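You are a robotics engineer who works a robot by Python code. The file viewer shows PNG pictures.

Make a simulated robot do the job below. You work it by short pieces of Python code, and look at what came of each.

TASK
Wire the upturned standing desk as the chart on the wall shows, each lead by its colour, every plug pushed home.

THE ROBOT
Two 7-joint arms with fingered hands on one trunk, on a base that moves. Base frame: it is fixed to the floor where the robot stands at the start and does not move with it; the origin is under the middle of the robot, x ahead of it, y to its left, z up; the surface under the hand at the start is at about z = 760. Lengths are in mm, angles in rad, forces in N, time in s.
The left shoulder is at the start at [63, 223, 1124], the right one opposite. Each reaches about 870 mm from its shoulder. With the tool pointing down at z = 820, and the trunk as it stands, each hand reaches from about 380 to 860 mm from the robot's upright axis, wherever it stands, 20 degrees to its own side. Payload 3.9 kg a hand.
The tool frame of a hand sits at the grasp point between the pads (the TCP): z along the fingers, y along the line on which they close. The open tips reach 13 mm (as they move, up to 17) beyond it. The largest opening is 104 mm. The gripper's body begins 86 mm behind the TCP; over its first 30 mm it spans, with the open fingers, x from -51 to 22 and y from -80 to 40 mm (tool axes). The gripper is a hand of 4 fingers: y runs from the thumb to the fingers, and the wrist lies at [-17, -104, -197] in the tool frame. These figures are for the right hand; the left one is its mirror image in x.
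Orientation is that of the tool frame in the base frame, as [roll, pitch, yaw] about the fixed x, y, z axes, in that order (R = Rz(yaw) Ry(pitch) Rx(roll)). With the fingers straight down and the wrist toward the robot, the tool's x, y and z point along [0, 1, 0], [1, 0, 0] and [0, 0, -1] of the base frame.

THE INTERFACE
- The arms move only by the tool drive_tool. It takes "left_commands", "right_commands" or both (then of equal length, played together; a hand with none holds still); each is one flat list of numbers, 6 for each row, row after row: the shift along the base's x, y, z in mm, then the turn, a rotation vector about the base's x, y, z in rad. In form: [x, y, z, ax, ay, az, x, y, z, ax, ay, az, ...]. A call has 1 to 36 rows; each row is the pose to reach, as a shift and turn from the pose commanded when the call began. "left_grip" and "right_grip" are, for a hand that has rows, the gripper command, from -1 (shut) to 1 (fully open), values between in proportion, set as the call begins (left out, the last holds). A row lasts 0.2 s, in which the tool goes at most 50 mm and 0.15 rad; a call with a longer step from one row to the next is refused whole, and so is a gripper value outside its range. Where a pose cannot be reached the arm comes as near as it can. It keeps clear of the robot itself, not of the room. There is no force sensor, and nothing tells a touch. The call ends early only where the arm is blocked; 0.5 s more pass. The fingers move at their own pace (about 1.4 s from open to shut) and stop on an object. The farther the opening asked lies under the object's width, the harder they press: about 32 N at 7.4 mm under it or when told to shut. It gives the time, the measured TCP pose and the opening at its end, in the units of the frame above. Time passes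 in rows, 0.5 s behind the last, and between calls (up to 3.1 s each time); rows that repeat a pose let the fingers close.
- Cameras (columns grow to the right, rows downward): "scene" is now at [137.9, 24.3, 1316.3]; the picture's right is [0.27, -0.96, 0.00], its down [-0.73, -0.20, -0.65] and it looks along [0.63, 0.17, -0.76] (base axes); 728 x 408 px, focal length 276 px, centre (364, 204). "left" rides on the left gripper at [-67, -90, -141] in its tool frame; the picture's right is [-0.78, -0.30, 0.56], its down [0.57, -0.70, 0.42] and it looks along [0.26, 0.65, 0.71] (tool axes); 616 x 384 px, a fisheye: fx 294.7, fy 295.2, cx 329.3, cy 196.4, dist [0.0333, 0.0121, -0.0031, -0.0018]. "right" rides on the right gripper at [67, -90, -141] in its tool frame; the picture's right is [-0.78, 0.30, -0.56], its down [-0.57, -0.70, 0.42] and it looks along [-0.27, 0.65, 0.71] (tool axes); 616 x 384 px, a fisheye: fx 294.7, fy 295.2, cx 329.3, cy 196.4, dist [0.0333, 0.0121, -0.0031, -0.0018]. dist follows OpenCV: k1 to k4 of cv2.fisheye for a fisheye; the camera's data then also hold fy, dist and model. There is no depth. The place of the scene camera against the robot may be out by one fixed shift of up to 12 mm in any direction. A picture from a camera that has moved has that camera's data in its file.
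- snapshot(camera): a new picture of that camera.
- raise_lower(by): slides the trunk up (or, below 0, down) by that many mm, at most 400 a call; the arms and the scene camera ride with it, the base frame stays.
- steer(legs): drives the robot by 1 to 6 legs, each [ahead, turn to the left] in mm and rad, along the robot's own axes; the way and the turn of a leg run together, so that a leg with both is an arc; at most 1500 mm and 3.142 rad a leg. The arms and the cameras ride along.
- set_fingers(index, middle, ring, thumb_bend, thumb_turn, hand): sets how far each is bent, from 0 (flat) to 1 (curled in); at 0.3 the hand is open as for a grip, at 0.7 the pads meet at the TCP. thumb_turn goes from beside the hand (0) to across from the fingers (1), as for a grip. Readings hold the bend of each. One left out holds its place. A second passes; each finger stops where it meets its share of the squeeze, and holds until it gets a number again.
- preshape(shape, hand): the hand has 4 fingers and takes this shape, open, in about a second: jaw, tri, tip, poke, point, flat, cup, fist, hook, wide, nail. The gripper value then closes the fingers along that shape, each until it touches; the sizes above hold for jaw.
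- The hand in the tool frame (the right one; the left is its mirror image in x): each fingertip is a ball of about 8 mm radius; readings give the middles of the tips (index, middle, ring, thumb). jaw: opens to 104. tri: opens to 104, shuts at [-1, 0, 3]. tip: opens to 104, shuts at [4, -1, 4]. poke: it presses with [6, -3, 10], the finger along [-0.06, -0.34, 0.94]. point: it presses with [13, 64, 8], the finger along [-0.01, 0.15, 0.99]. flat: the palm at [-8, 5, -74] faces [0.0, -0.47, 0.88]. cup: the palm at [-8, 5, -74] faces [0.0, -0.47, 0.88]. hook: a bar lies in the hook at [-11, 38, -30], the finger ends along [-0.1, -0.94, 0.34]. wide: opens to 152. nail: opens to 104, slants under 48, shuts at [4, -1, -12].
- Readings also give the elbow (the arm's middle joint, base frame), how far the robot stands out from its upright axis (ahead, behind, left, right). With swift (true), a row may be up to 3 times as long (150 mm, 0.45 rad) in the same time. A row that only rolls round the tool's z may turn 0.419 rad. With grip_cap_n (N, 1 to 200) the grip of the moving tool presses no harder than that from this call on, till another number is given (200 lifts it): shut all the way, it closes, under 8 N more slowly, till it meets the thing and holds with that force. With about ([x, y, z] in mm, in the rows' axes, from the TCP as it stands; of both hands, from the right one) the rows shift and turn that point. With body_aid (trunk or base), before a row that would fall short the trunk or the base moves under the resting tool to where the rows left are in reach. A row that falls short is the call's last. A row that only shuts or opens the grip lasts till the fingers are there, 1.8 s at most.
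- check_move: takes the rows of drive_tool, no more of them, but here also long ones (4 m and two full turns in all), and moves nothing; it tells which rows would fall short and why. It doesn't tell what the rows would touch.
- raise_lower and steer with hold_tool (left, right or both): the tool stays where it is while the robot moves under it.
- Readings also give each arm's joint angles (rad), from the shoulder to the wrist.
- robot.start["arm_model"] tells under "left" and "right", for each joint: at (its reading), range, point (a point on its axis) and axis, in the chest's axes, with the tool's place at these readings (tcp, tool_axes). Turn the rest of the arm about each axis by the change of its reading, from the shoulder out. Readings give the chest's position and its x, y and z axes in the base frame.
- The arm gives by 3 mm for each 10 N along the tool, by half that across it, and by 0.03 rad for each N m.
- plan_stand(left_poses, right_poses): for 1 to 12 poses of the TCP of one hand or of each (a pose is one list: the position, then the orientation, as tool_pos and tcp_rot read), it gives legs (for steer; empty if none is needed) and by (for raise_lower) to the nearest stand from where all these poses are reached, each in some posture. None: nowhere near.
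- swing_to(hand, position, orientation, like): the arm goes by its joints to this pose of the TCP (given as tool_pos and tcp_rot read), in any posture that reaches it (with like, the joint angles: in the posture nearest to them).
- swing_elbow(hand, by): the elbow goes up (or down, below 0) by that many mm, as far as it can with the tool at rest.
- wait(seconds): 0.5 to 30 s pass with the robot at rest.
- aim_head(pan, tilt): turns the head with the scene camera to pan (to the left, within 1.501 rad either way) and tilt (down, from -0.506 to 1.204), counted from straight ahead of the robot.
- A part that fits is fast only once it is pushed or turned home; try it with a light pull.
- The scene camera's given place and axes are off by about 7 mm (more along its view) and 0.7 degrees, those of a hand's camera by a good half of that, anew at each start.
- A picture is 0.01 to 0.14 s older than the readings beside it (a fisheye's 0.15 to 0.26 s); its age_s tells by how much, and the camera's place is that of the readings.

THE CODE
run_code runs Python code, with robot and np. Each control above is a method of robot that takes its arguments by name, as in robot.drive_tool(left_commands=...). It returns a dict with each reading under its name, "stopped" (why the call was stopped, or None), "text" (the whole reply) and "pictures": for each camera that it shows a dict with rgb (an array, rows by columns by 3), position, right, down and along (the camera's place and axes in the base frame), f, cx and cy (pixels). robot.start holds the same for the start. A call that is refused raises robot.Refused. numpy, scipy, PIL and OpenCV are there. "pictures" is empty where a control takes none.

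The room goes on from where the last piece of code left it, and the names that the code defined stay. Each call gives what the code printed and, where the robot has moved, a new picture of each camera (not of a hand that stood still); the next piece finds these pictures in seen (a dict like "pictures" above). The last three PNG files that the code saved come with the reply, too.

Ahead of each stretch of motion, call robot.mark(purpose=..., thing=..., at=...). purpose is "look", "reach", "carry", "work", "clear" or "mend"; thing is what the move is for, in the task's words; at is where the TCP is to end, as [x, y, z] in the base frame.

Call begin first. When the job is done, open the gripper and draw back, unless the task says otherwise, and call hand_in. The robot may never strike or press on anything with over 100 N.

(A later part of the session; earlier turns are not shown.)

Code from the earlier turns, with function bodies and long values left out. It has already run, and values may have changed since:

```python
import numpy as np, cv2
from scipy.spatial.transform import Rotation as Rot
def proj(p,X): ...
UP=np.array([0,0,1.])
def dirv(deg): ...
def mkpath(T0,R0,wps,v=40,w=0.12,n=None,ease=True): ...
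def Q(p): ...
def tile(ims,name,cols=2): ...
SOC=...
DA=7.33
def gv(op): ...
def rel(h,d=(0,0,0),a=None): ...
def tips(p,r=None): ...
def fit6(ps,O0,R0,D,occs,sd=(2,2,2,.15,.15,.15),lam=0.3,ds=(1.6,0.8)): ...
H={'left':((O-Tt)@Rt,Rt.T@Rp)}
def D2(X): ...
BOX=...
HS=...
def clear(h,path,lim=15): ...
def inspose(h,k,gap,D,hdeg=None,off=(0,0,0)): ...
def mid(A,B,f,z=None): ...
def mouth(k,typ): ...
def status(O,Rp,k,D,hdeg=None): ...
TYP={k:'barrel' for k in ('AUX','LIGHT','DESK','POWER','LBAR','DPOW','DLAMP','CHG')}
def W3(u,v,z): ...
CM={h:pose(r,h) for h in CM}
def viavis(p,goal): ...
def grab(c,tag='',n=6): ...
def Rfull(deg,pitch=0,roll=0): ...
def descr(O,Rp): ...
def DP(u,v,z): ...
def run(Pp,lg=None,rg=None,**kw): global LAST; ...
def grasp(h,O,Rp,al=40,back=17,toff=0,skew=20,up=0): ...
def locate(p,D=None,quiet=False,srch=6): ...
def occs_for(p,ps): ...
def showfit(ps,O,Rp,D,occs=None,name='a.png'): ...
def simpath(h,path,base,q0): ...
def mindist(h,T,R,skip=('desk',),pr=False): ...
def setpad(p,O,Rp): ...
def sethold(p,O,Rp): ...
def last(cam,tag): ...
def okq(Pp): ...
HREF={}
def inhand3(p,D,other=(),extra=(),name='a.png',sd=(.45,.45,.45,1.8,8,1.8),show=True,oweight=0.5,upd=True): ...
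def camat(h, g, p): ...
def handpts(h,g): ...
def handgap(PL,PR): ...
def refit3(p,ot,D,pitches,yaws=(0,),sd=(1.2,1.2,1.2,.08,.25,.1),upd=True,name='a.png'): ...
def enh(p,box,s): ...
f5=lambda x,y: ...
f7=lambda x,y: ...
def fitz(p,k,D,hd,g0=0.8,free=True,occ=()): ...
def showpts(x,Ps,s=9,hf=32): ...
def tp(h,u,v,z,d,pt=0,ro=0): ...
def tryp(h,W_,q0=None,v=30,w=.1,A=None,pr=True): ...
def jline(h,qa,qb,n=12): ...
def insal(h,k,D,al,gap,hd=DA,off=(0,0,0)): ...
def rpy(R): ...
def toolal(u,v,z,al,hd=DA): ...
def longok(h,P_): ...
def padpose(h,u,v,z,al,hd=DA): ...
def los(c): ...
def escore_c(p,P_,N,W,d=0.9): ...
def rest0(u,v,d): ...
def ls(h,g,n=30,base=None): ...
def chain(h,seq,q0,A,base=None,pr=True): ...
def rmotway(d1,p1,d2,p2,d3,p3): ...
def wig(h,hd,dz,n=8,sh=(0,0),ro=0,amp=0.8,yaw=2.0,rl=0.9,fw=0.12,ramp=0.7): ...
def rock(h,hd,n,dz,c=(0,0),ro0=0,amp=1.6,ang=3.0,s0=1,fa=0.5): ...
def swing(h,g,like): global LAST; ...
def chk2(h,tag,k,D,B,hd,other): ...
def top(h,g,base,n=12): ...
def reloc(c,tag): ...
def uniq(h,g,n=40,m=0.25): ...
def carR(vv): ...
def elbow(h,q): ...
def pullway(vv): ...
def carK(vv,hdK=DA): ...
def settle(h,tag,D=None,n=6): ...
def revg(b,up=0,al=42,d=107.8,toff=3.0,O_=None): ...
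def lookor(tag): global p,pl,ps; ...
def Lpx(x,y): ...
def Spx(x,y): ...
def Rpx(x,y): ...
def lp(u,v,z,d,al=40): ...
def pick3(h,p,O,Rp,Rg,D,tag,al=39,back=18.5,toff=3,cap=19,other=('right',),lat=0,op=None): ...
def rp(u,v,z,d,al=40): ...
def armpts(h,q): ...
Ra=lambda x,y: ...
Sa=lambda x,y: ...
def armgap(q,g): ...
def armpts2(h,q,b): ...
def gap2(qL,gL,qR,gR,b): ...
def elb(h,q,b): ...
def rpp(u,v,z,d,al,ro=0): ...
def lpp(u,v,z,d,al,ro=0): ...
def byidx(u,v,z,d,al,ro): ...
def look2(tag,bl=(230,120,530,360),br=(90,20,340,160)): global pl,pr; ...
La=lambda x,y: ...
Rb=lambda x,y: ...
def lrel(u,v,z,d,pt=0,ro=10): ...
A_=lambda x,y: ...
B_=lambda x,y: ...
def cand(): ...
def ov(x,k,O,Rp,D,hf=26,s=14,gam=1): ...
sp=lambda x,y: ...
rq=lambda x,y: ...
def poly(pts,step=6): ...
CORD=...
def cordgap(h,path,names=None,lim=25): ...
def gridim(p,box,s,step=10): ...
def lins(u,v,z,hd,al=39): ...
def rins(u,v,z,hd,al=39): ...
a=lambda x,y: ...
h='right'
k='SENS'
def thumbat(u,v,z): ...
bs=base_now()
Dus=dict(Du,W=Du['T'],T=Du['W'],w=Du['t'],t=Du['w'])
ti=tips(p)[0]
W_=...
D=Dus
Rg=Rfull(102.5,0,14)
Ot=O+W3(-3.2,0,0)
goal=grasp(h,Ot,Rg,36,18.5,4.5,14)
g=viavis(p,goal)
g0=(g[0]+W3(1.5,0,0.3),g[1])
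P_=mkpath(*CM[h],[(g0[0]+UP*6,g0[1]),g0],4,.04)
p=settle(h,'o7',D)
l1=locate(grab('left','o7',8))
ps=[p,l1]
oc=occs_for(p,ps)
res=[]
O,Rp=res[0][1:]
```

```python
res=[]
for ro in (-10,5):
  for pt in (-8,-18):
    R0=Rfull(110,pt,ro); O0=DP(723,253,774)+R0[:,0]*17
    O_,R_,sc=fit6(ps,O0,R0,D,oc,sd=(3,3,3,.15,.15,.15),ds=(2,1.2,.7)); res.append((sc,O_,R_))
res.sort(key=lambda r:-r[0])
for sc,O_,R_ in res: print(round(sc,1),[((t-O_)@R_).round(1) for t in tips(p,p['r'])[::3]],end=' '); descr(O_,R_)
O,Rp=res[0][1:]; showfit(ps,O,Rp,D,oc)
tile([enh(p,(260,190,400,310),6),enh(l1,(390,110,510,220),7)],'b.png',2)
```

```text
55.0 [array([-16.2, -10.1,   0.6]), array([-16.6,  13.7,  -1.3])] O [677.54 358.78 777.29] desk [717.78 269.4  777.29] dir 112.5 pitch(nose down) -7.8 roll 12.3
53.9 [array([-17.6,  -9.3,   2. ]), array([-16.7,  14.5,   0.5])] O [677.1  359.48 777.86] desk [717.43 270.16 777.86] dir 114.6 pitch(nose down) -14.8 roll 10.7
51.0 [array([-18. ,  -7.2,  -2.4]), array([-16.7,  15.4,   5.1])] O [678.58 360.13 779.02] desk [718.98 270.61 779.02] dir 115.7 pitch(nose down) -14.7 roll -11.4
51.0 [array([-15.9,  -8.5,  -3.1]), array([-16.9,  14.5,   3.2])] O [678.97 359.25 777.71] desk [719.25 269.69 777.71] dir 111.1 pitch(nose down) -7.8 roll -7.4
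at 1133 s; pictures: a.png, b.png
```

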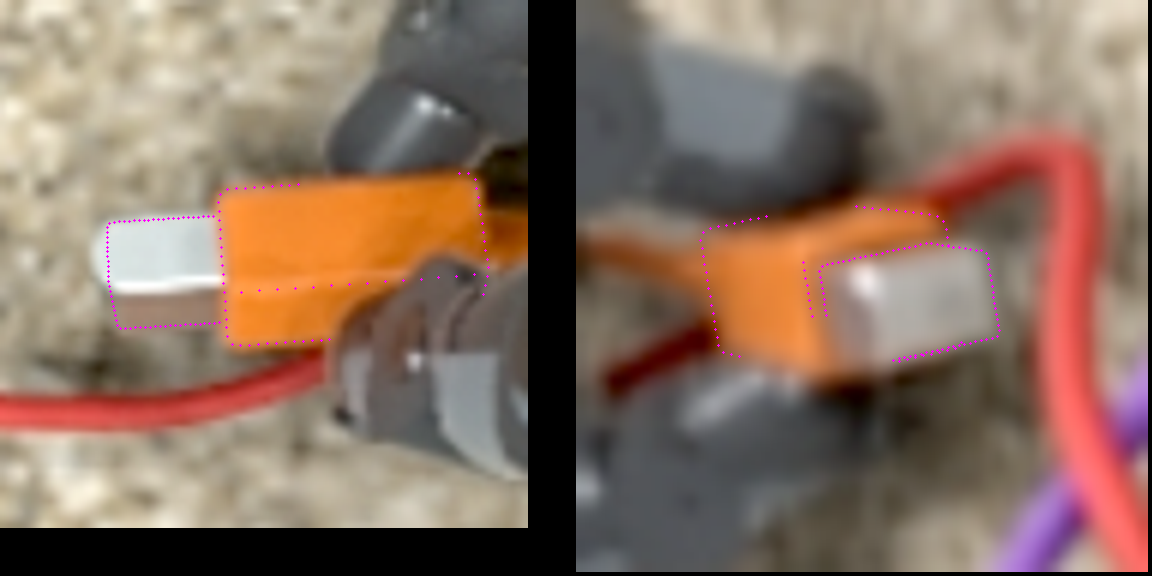

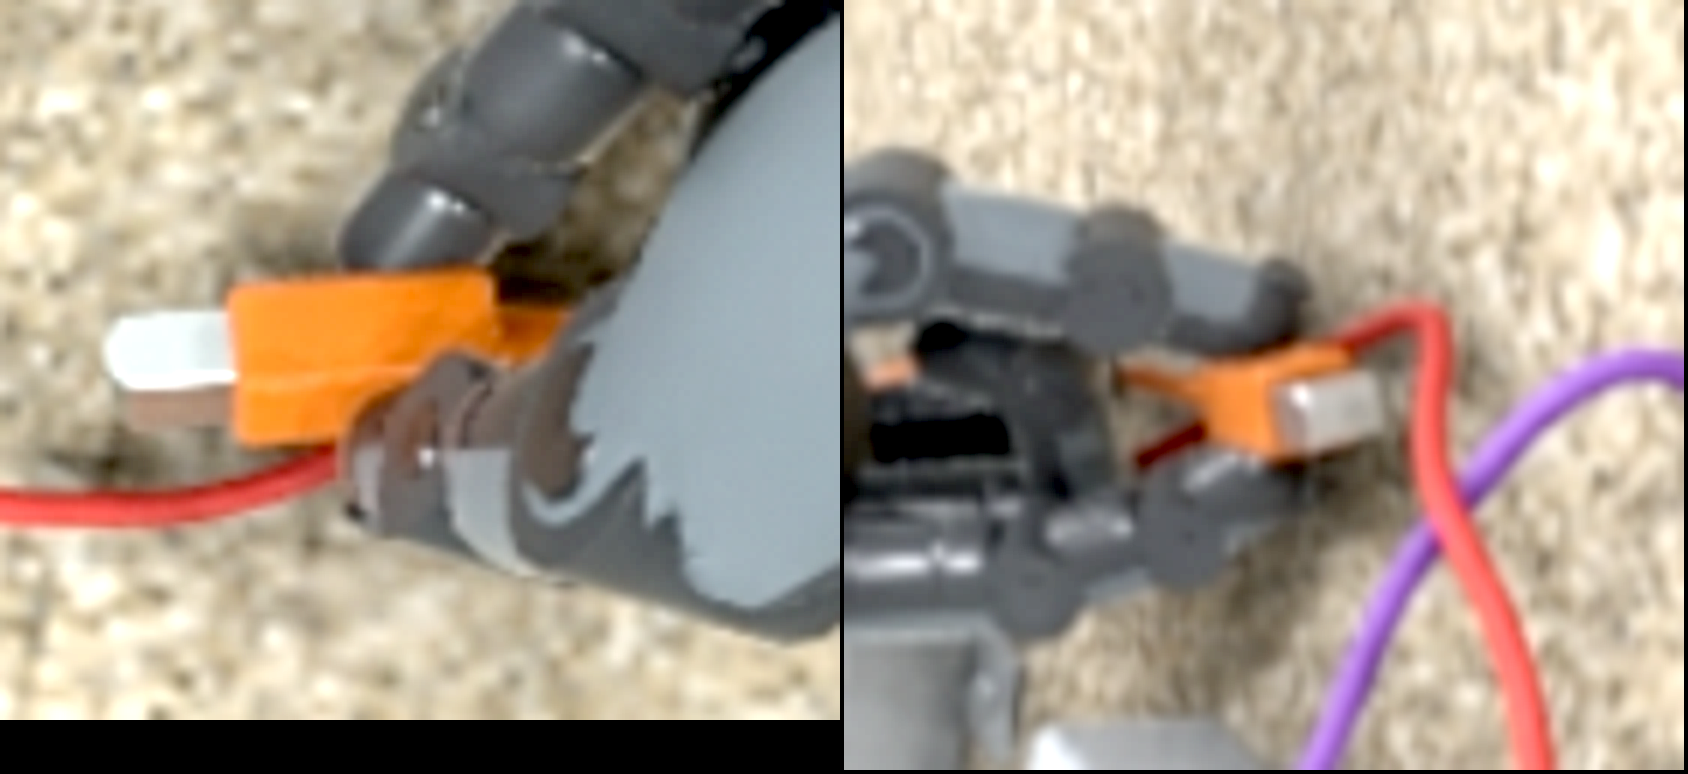

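```python
O,Rp=mid(res[0][1:],res[1][1:],.4); sethold(p,O,Rp); setpad(p,O,Rp); HREF[h]=H[h]; descr(O,Rp)
hd=DA-90; gI=inspose(h,k,-D['l'],D,hd); print('seated',mindist(h,*gI),{n:D2(x).round().tolist() for n,x in zip(list(HS)+['tcp'],handpts(h,gI)[0])})
W1_=[tp(h,716,268,830,110,-10,6),tp(h,712,262,930,108,-8,0),tp(h,700,250,1010,108,-5,0),tp(h,620,160,1015,105,10,0)]
W2_=[tp(h,570,20,1000,100,35,0),tp(h,585,-170,940,97,70,0),inspose(h,k,70,D,hd),inspose(h,k,12,D,hd)]
P1,q1,fail,mm=tryp(h,W1_,v=30,w=.1); print(okq({h:P1}),handgap([CM['left']]*len(P1),P1))
P2,q2,fail,mm=tryp(h,W2_,v=32,w=.11,A=W1_[-1],q0=q1); clear(h,P2,20)
Pall=mkpath(*CM[h],W1_+W2_,45,.14); print(len(Pall),okq({h:Pall[:36]}))
```

```text
PAD [[-16.76  -9.78   1.15]
 [-16.67  14.04  -0.6 ]]
O [677.37 359.06 777.52] desk [717.64 269.7  777.52] dir 113.3 pitch(nose down) -10.6 roll 11.7
seated (2.1, 'thIP', 'SENSOR') {'cam': [557.0, -129.0, 792.0], 'camarm': [552.0, -144.0, 825.0], 'wrist': [510.0, -130.0, 878.0], 'flange': [555.0, -184.0, 870.0], 'palm': [595.0, -212.0, 866.0], 'palm2': [625.0, -243.0, 890.0], 'palm3': [644.0, -228.0, 865.0], 'idxMCP': [659.0, -234.0, 860.0], 'idxPIP': [668.0, -273.0, 843.0], 'idxDIP': [663.0, -295.0, 828.0], 'thMCP': [597.0, -254.0, 823.0], 'thIP': [611.0, -284.0, 810.0], 'ringPIP': [636.0, -288.0, 874.0], 'ringDIP': [610.0, -283.0, 861.0], 'midPIP': [652.0, -285.0, 855.0], 'tcp': [635.0, -305.0, 820.0]}
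14 fail [] margin 0.27 worst 145 [ 1.76  0.52 -1.48  2.14  0.97 -1.2   2.08]
True 85
19 fail [] margin 0.10 worst 74 [ 1.63  0.51 -2.45  1.7   0.22 -1.56  1.85]
clear right []
22 True
at 1133 s; pictures: scene
```

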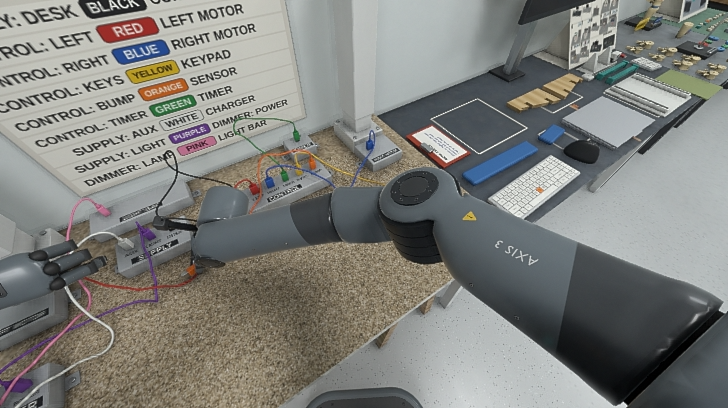

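```python
robot.mark(purpose='carry',thing='orange plug to SENSOR',at=[float(x) for x in inspose(h,k,0,D,hd)[0]])
run({h:P1}); LAST=robot.wait(seconds=0.5)
p=settle(h,'o8',D); l1=locate(grab('left','o8',6)); s1=locate(grab('scene','o8',6))
tile([enh(p,(250,30,616,300),2),enh(l1,(200,0,500,300),2),enh(s1,(170,100,400,300),3)],'a.png',3)
```

```text
right pos [ 598.5  217.5 1023.1] err [-0.29 -0.14  1.45] rot err mrad [ 0. -5. -2.] open 0.9 idx [6.9 8.5 4.1] thumb [ -6.4 -11.4   2.6] elbow [399.8, -181.0, 1240.0] q [1.724, 0.515, -1.452, 2.143, 0.948, -1.234, 2.063] chest z 1163.9
locate right 360 med px 0.06 {} dev [ 0.3 -0.2 -0.5  0.9  0.8 -0.2] sd [0.18 0.16 0.09]
vis-cmd (u,v,z) [-2.32  1.39  1.9 ] rot mrad [ 0.5 -1.4  0.3]
locate left 170 med px 0.19 0 dev [-1.4 -2.   0.6  1.6  0.8  0.9] sd [0.12 0.08 0.13]
locate scene 412 med px 0.07 0 dev [-0.9  3.1  0.3  1.8  0.3  1. ] sd [0.39 0.29 0.23]
at 1137 s; pictures: scene, right
```

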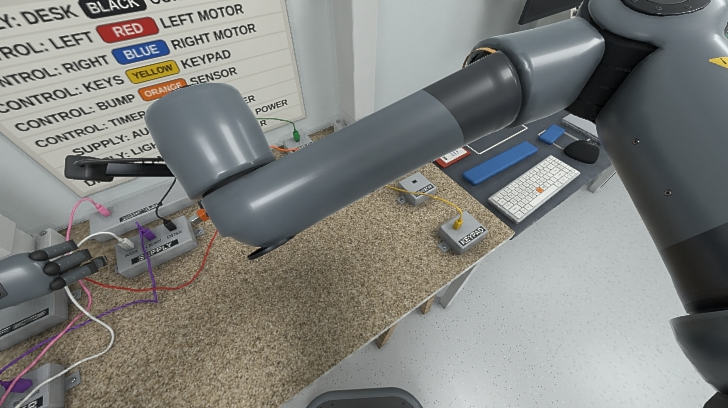

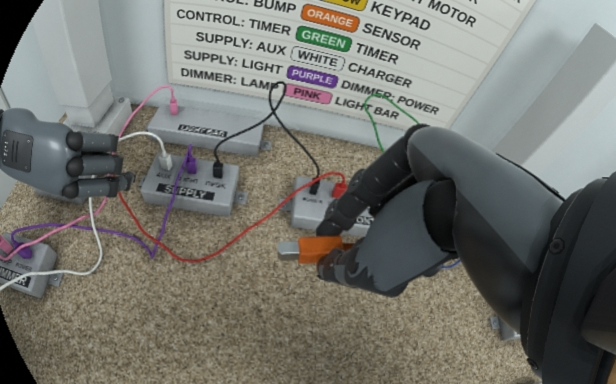

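```python
tile([enh(p,(260,190,400,310),6),enh(l1,(150,0,450,300),3)],'b.png',2)
O,Rp=refit3(p,[l1],D,(-10,0,10),yaws=(0,6),sd=(1.5,1.5,1.5,.15,.2,.15))
print(proj(Q(l1),O))
```

```text
60.0 [-1. -4.  2.] [array([-18.9, -10.3,   0.2]), array([-17. ,  12.6,  -0.5])]
60.0 [-1. -4.  2.] [array([-18.8, -10.3,   0.2]), array([-17.1,  12.7,  -0.5])]
60.0 [-2. -6. -2.] [array([-18.2, -11.2,   0.6]), array([-17.9,  11.9,   0.3])]
59.7 [-2. -4.  2.] [array([-18.9, -10.2,   0.2]), array([-17. ,  12.8,  -0.2])]
O [ 590.6   239.61 1018.91] desk [ 616.35  162.3  1018.91] dir 107.0 pitch(nose down) 6.0 roll -1.0
[220.49  57.16]
at 1137 s; pictures: b.png, a.png
```

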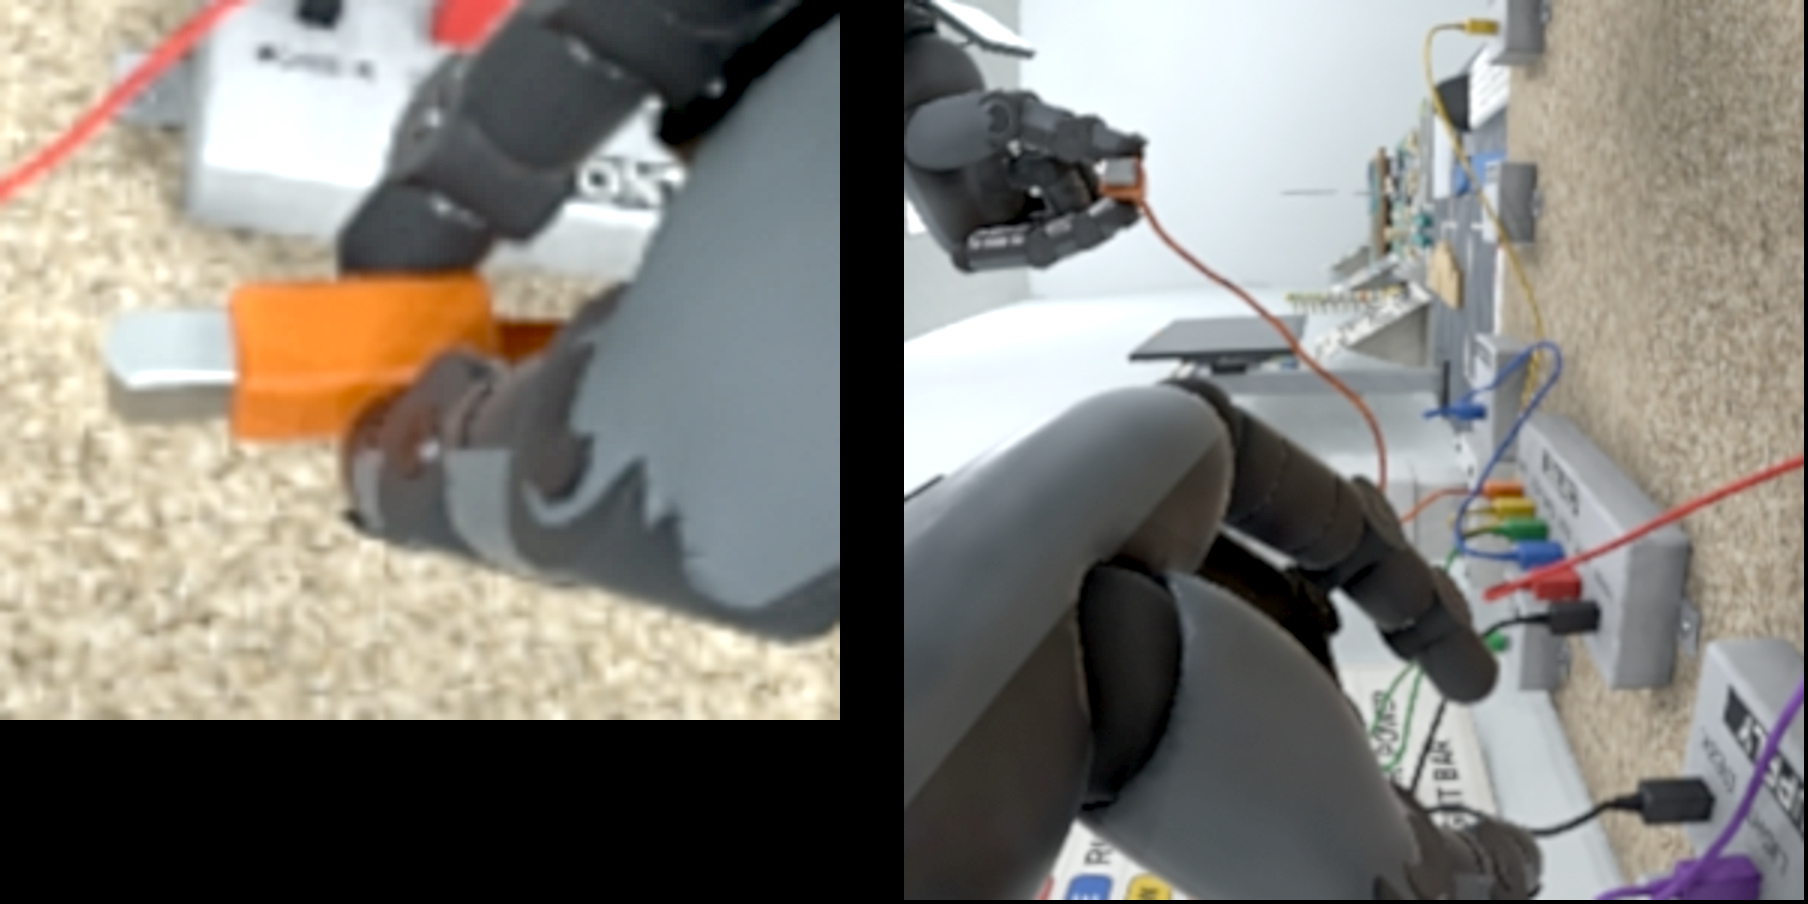

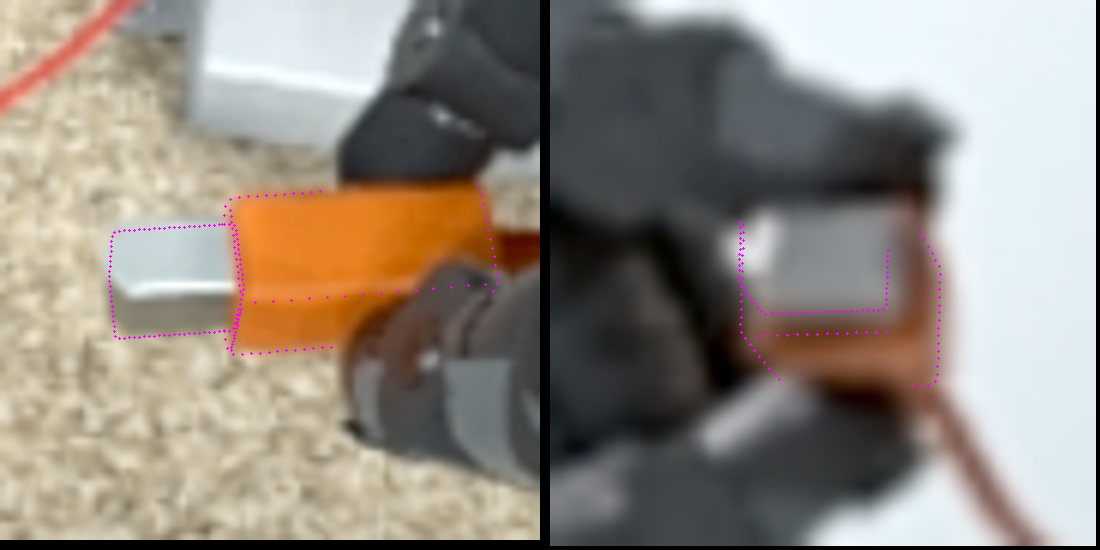

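```python
O,Rp=inhand3(p,D,[l1],oweight=1.0,sd=(1,1,1,3,8,3),upd=False) if False else (O,Rp)
HREF[h]=H[h]; setpad(p,O,Rp)
gI=inspose(h,k,0,D,hd); Xs,rs=handpts(h,gI); print('al',np.degrees(np.arcsin(-gI[1][2,2])).round(1),mindist(h,*gI),D2(Xs[0]).round(),D2(Xs[11]).round())
Xs,rs=Xs[:-1],np.minimum(rs[:-1],55)
CORD['green']=poly([(837,-19,830),(850,0,880),(880,40,960),(900,30,1000),(940,-50,950),(972,-118,880),(972,-118,830)])
CORD['black']=poly([(837,107,830),(850,120,880),(880,190,980),(870,200,1000),(850,250,900),(838,266,830)])
qL=np.array(LAST['left_joint angles'])
for al in (0,15,25):
  for hl in (-35,-50,-65):
    for C in ((700,60,870),(735,30,880)):
      g=lins(0,0,0,hl,al); q=camat('left',g,l1); g=(g[0]+DP(*C)-q['position'],g[1]); q=camat('left',g,l1); X=SOC[k]+UP*6
      qq,fail,mm,worst=simpath('left',mkpath(*CM['left'],[g],40,.15),bs,qL)
      print(al,hl,C,'tcp',D2(g[0]).round(),'px',proj(q,X).round(),'los',round(los(q['position'])),'gap',handgap([g],[gI]),len(fail),round(mm,2),end=' '); cordgap('left',[g],('green','black'),40)
```

```text
PAD [[-18.85 -10.33   0.24]
 [-16.97  12.63  -0.46]]
al 23.0 (2.9, 'cam', 'desk') [ 562. -131.  789.] [ 612. -284.  821.]
0 -35 (700, 60, 870) tcp [753. -89. 956.] px [449.  34.] los 21 gap 92 0 0.34 cords left {}
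0 -35 (735, 30, 880) tcp [ 788. -119.  966.] px [442.  -3.] los 22 gap 118 0 0.34 cords left {}
0 -50 (700, 60, 870) tcp [712. -98. 956.] px [487. 107.] los 21 gap 73 0 0.34 cords left {}
0 -50 (735, 30, 880) tcp [ 747. -128.  966.] px [481.  70.] los 22 gap 96 0 0.34 cords left {}
0 -65 (700, 60, 870) tcp [671. -95. 956.] px [521. 182.] los 21 gap 52 0 0.34 cords left {}
0 -65 (735, 30, 880) tcp [ 706. -125.  966.] px [517. 145.] los 22 gap 79 0 0.34 cords left {'black': (40, 'wrist', 0)}
15 -35 (700, 60, 870) tcp [ 765. -101.  917.] px [413.  61.] los 21 gap 94 0 0.34 cords left {}
15 -35 (735, 30, 880) tcp [ 800. -131.  927.] px [414.  25.] los 22 gap 122 0 0.34 cords left {}
15 -50 (700, 60, 870) tcp [ 722. -112.  917.] px [435. 137.] los 21 gap 67 0 0.34 cords left {}
15 -50 (735, 30, 880) tcp [ 757. -142.  927.] px [437. 101.] los 22 gap 94 0 0.34 cords left {}
15 -65 (700, 60, 870) tcp [ 676. -112.  917.] px [456. 212.] los 21 gap 38 0 0.34 cords left {}
15 -65 (735, 30, 880) tcp [ 711. -142.  927.] px [458. 177.] los 22 gap 69 0 0.34 cords left {'green': (39, 'wrist', 0)}
25 -35 (700, 60, 870) tcp [ 770. -105.  889.] px [387.  74.] los 21 gap 95 0 0.34 cords left {}
25 -35 (735, 30, 880) tcp [ 805. -135.  899.] px [393.  39.] los 22 gap 116 0 0.34 cords left {}
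25 -50 (700, 60, 870) tcp [ 725. -117.  889.] px [399. 151.] los 21 gap 64 0 0.34 cords left {}
25 -50 (735, 30, 880) tcp [ 760. -147.  899.] px [405. 116.] los 22 gap 86 0 0.34 cords left {}
25 -65 (700, 60, 870) tcp [ 678. -117.  889.] px [412. 227.] los 21 gap 32 0 0.34 cords left {}
25 -65 (735, 30, 880) tcp [ 713. -147.  899.] px [417. 192.] los 22 gap 63 0 0.34 cords left {'green': (31, 'wrist', 0)}
at 1137 s; pictures: none, as the robot has not moved
```

```python
def steep(g,deg,tipX):
    # tilt the hand steeper (about the pinch axis) around the plug's tip
    dR=Rot.from_rotvec(dirv(hd+90)*np.radians(deg)).as_matrix(); return tipX+dR@(g[0]-tipX),dR@g[1]
gA=steep(inspose(h,k,12,D,hd),6,SOC[k]+UP*12); print('al',np.degrees(np.arcsin(-gA[1][2,2])).round(1),mindist(h,*gA))
W2_=[tp(h,575,20,1000,100,35,0),tp(h,590,-170,945,97,72,0),(gA[0]+UP*65+W3(-8,10,0),gA[1]),gA]
PR,q2,fail,mm=tryp(h,W2_,v=30,w=.1); clear(h,PR,20); n=len(PR)
def lcam(C,hl,al): g=lins(0,0,0,hl,al); q=camat('left',g,l1); return (g[0]+DP(*C)-q['position'],g[1])
gL1=lcam((680,250,890),-45,8)
PL=[CM['left']]*7+mkpath(*CM['left'],[(rel('left',W3(-15,-20,50))),gL1],30,.12,n-7)
print(n,handgap(PL,PR),okq({'left':PL,'right':PR})); cordgap('left',PL,('green','black','white','red','purple'),40); clear('left',PL,20)
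assert okq({'left':PL,'right':PR}) is True and handgap(PL,PR)>40
run({'left':PL,'right':PR}); LAST=robot.wait(seconds=0.5)
p=settle(h,'o9',D); l1=locate(grab('left','o9',8)); s1=locate(grab('scene','o9',8))
O,Rp=refit3(p,[l1],D,(-10,0,10,20)); status(O,Rp,k,D,hd)
```

```text
al 28.9 (26.5, 'thIP', 'SENSOR')
21 fail [] margin 0.10 worst 77 [ 1.65  0.51 -2.46  1.71  0.25 -1.55  1.91]
clear right []
21 180 True
cords left {}
clear left []
left pos [696.3 175.5 955.5] err [ 0.78 -0.4   0.02] rot err mrad [-1.  0.  4.] open 29.8 idx [-9.1 20.   4.3] thumb [  0.3 -21.7   3.1] elbow [336.6, 551.5, 948.3] q [-0.262, 0.71, -0.028, 1.88, -0.815, 0.88, 0.211] chest z 1165.2
right pos [ 670.8 -225.5  843.4] err [ 0.57  0.37 -0.85] rot err mrad [ 0. -2.  4.] open 2.7 idx [6.7 7.4 3.7] thumb [ -4.1 -12.3   2.5] elbow [353.8, -245.2, 1149.0] q [1.429, 0.66, -2.208, 1.676, 0.017, -1.578, 1.689] chest z 1165.2
locate right 46 med px 0.12 {} dev [ 0.2 -0.9 -0.9 -1.   1.1  2. ] sd [0.08 0.08 0.09]
vis-cmd (u,v,z) [-2.63 -0.43  0.06] rot mrad [ 3.1 -1.9  5. ]
locate left 156 med px 0.07 0 dev [-1.3 -0.6  0.4  0.9 -1.9  1.7] sd [0.16 0.12 0.17]
locate scene 475 med px 0.07 0 dev [-0.7  3.   0.3  2.   0.6  1.1] sd [0.33 0.3  0.22]
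55.9 [-3. -1. -2.] [array([-18. , -10.5,   1.5]), array([-18.5,  12. ,   1.1])]
54.4 [-0. 10. -6.] [array([-16.8, -11.3,   0.7]), array([-18.6,  11.1,  -0.8])]
54.0 [-3. -3. -3.] [array([-18. , -10.9,   0.6]), array([-18.9,  11.6,   0.1])]
53.3 [ 1.  7. -5.] [array([-16.8, -10.4,   3.7]), array([-18.2,  12. ,   1.7])]
O [ 667.96 -227.37  822.49] desk [ 633.49 -310.73  822.49] dir 83.7 pitch(nose down) 82.8 roll -16.7
tip - socket (u,v,z) [-2.69 -0.93 12.4 ] tilt about (u,v,z) deg [ 6.95 -1.88  2.99]
at 1143 s; pictures: scene, right, left, a.png
```

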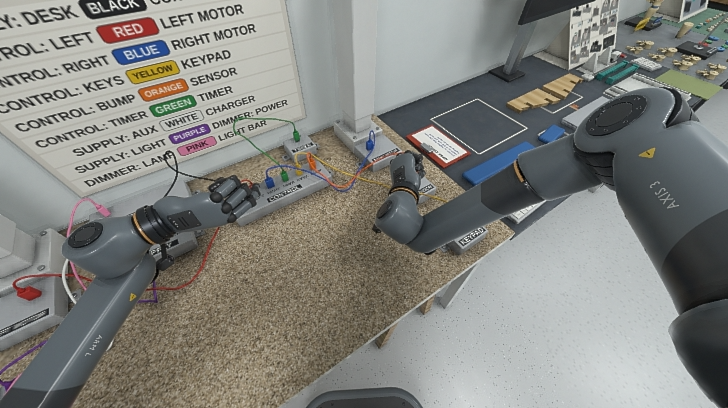

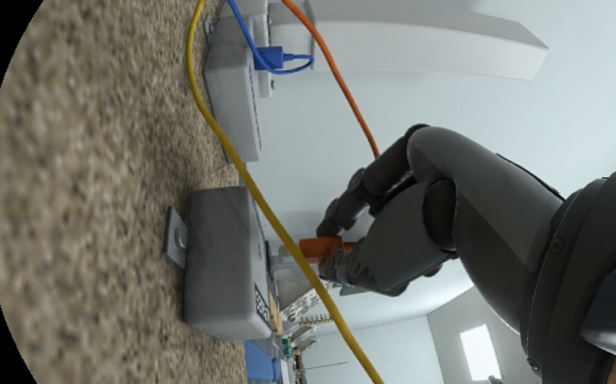

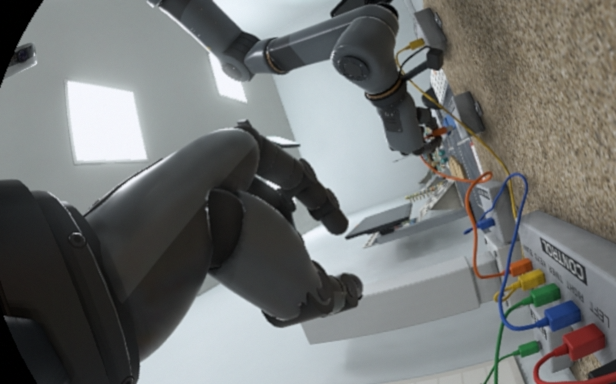

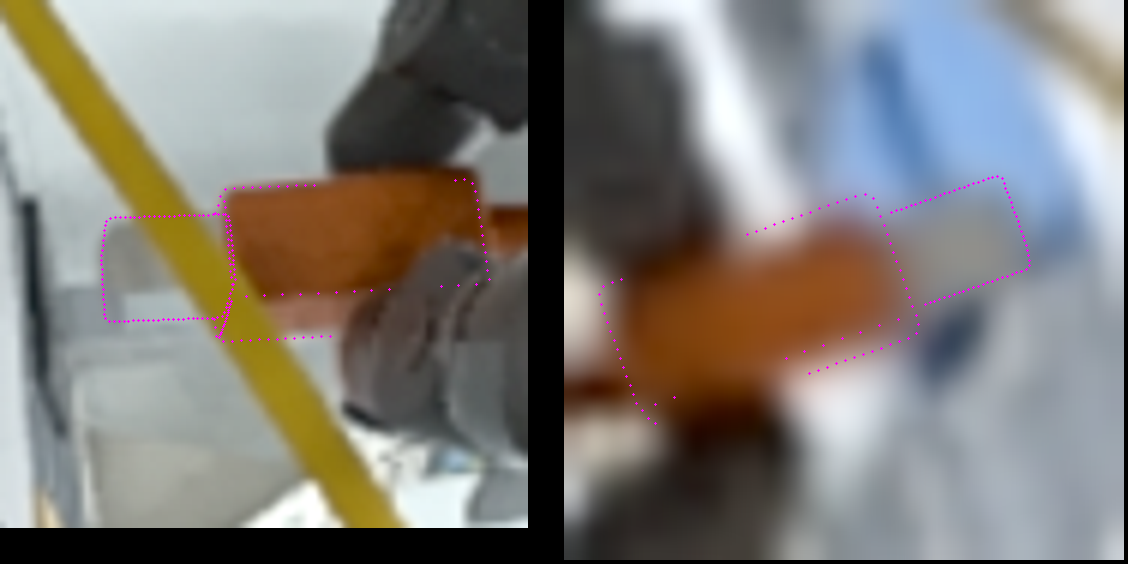

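```python
gL2=lcam((730,20,880),-50,4)
PL=mkpath(*CM['left'],[gL2],30,.12); print(D2(gL2[0]).round(),handgap(PL,[CM['right']]*len(PL)),okq({'left':PL})); cordgap('left',PL,('green','black','blue','red'),40); clear('left',PL,30)
assert okq({'left':PL}) is True
robot.mark(purpose='look',thing='orange plug at SENSOR, on the way to TIMER',at=[float(x) for x in gL2[0]])
run({'left':PL}); LAST=robot.wait(seconds=0.5)
p=settle(h,'o10',D); l1=locate(grab('left','o10',10))
O,Rp=refit3(p,[l1],D,(-8,0,8)); status(O,Rp,k,D,hd)
```

```text
[ 745. -142.  956.] 79 True
cords left {}
clear left []
left pos [758.  -47.3 957.5] err [ 0.75 -1.22  1.73] rot err mrad [ 0. -2.  7.] open 29.8 idx [-9.1 20.   4.3] thumb [  0.3 -21.7   3.1] elbow [465.9, 402.5, 922.4] q [0.356, 0.436, -0.407, 1.41, -0.902, 0.719, 0.141] chest z 1165.2
locate right 46 med px 0.13 {} dev [ 0.3 -0.9 -0.8 -1.1  1.   2.1] sd [0.08 0.08 0.09]
vis-cmd (u,v,z) [-2.59 -0.56  0.07] rot mrad [ 3.1 -1.9  5.1]
locate left 40 med px 0.08 0 dev [-1.3 -0.9  0.7 -0.1 -0.5  0.8] sd [0.25 0.33 0.39]
52.3 [-4. -1. -1.] [array([-17.7,  -9.7,   3.4]), array([-18. ,  12.8,   3.3])]
51.4 [-4. -3. -1.] [array([-17.8,  -9.8,   3.1]), array([-18. ,  12.7,   3. ])]
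48.8 [-4. -5. -2.] [array([-17.8,  -9.9,   2.5]), array([-18.3,  12.6,   2.5])]
O [ 669.05 -229.22  822.65] desk [ 634.34 -312.7   822.65] dir 88.5 pitch(nose down) 82.4 roll -12.9
tip - socket (u,v,z) [-1.95 -2.8  12.57] tilt about (u,v,z) deg [ 7.48 -1.43  4.07]
at 1146 s; pictures: scene, left, a.png
```

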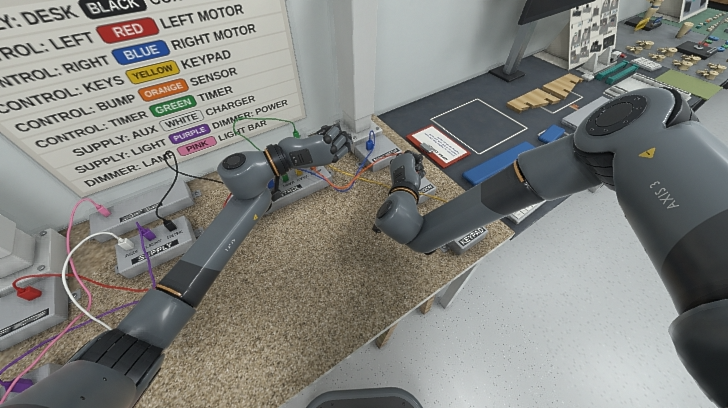

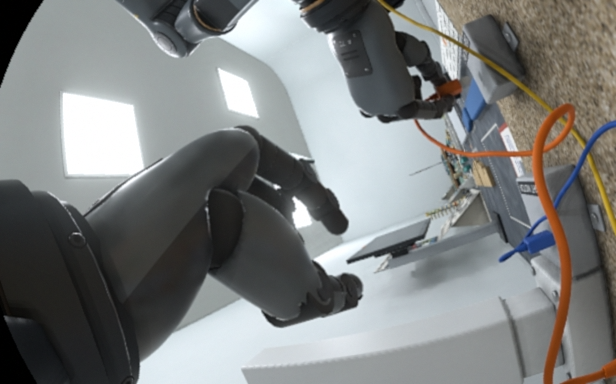

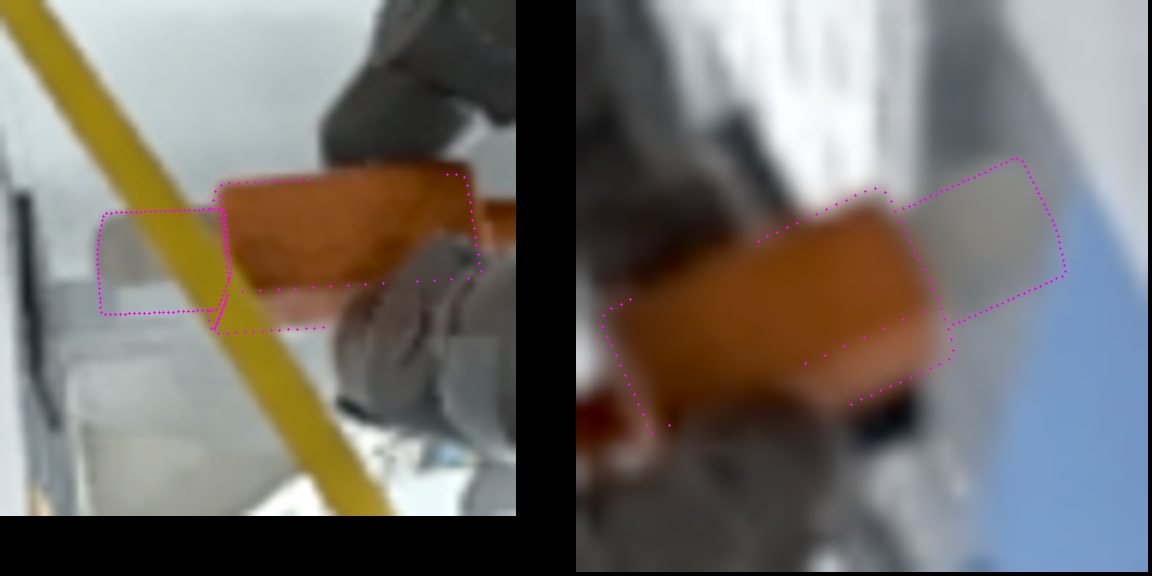

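```python
def boxov(x,b,box,s):
    q=Q(x); im=enh(x,box,s).copy(); u0,u1,v0,v1,z0,z1=BOX[b]
    pts=[DP(u,v,z) for u in (u0,u1) for v in (v0,v1) for z in np.linspace(z0,z1,8)]+[DP(u,v,z1) for u in (u0,u1) for v in np.linspace(v0,v1,12)]+[DP(u,v,z1) for v in (v0,v1) for u in np.linspace(u0,u1,12)]
    for X in pts: u=(proj(q,X)+.5-box[:2])*s; cv2.circle(im,(int(u[0]),int(u[1])),2,(255,255,0),-1)
    for X in mouth(k,TYP[k]): u=(proj(q,X)+.5-box[:2])*s; cv2.circle(im,(int(u[0]),int(u[1])),1,(0,255,255),-1)
    return im
tile([boxov(p,'SENSOR',np.array((170,170,330,350)),5),boxov(l1,'SENSOR',np.array((430,5,540,115)),9)],'a.png',2)
tile([ov(p,k,O,Rp,D,26,12)[0],ov(p,k,O,Rp,D,26,12)[1],ov(l1,k,O,Rp,D,17,18)[0],ov(l1,k,O,Rp,D,17,18)[1]],'b.png',2)
```

```text
at 1146 s; pictures: a.png, b.png
```

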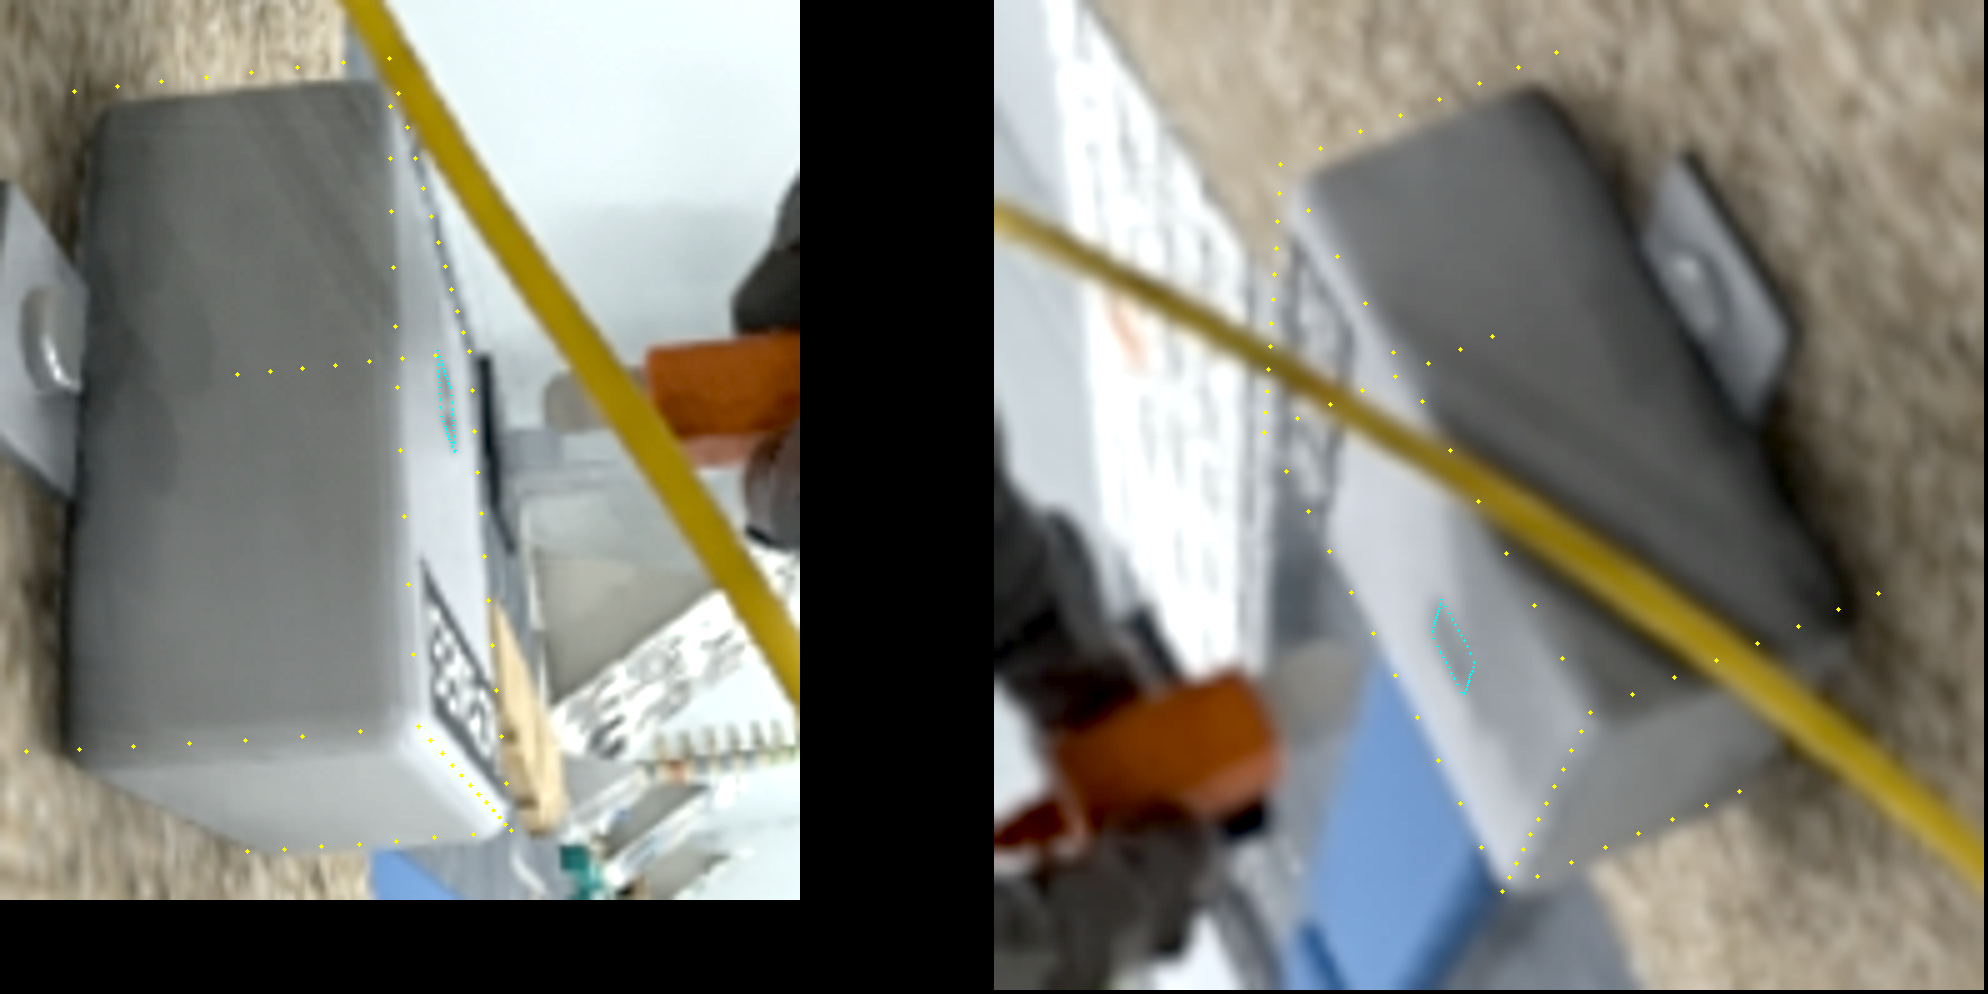

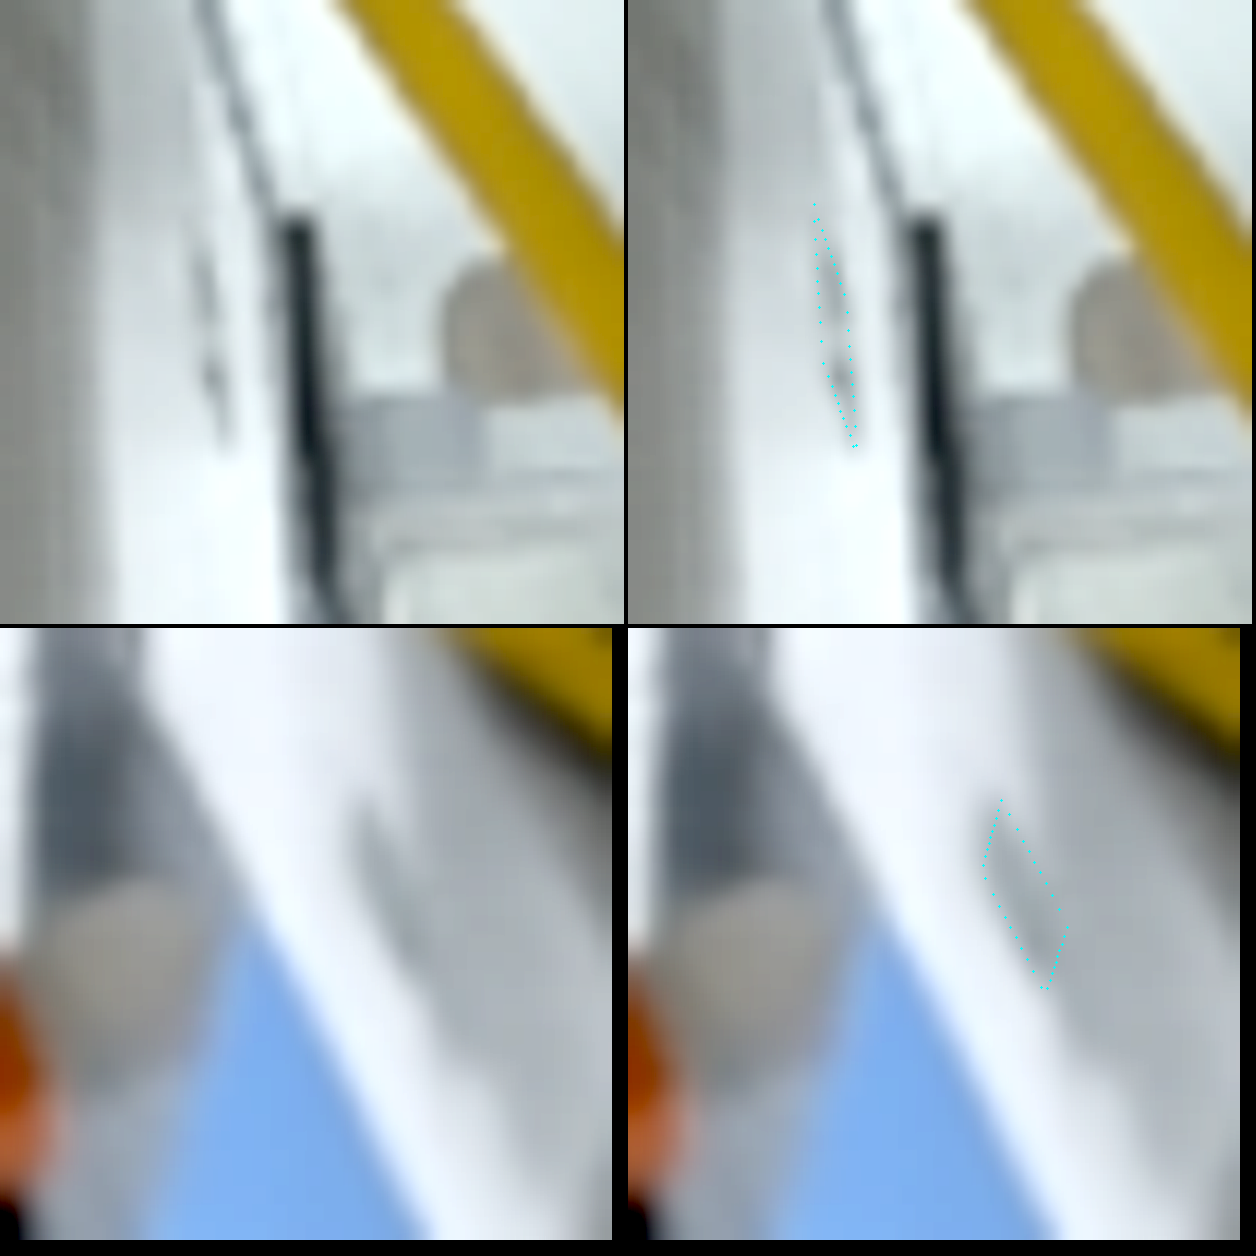

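```python
p7=last('right','o7'); p8=last('right','o8')
ims=[]
for x in (p7,p8,p):
    im=enh(x,(270,215,370,285),9).copy()
    for gx in range(0,900,90): cv2.line(im,(gx,0),(gx,630),(0,255,0),1)
    for gy in range(0,630,90): cv2.line(im,(0,gy),(900,gy),(0,255,0),1)
    ims.append(im)
ims.append(enh(l1,(415,60,495,116),11))
tile(ims,'a.png',2)
```

```text
at 1146 s; pictures: a.png
```

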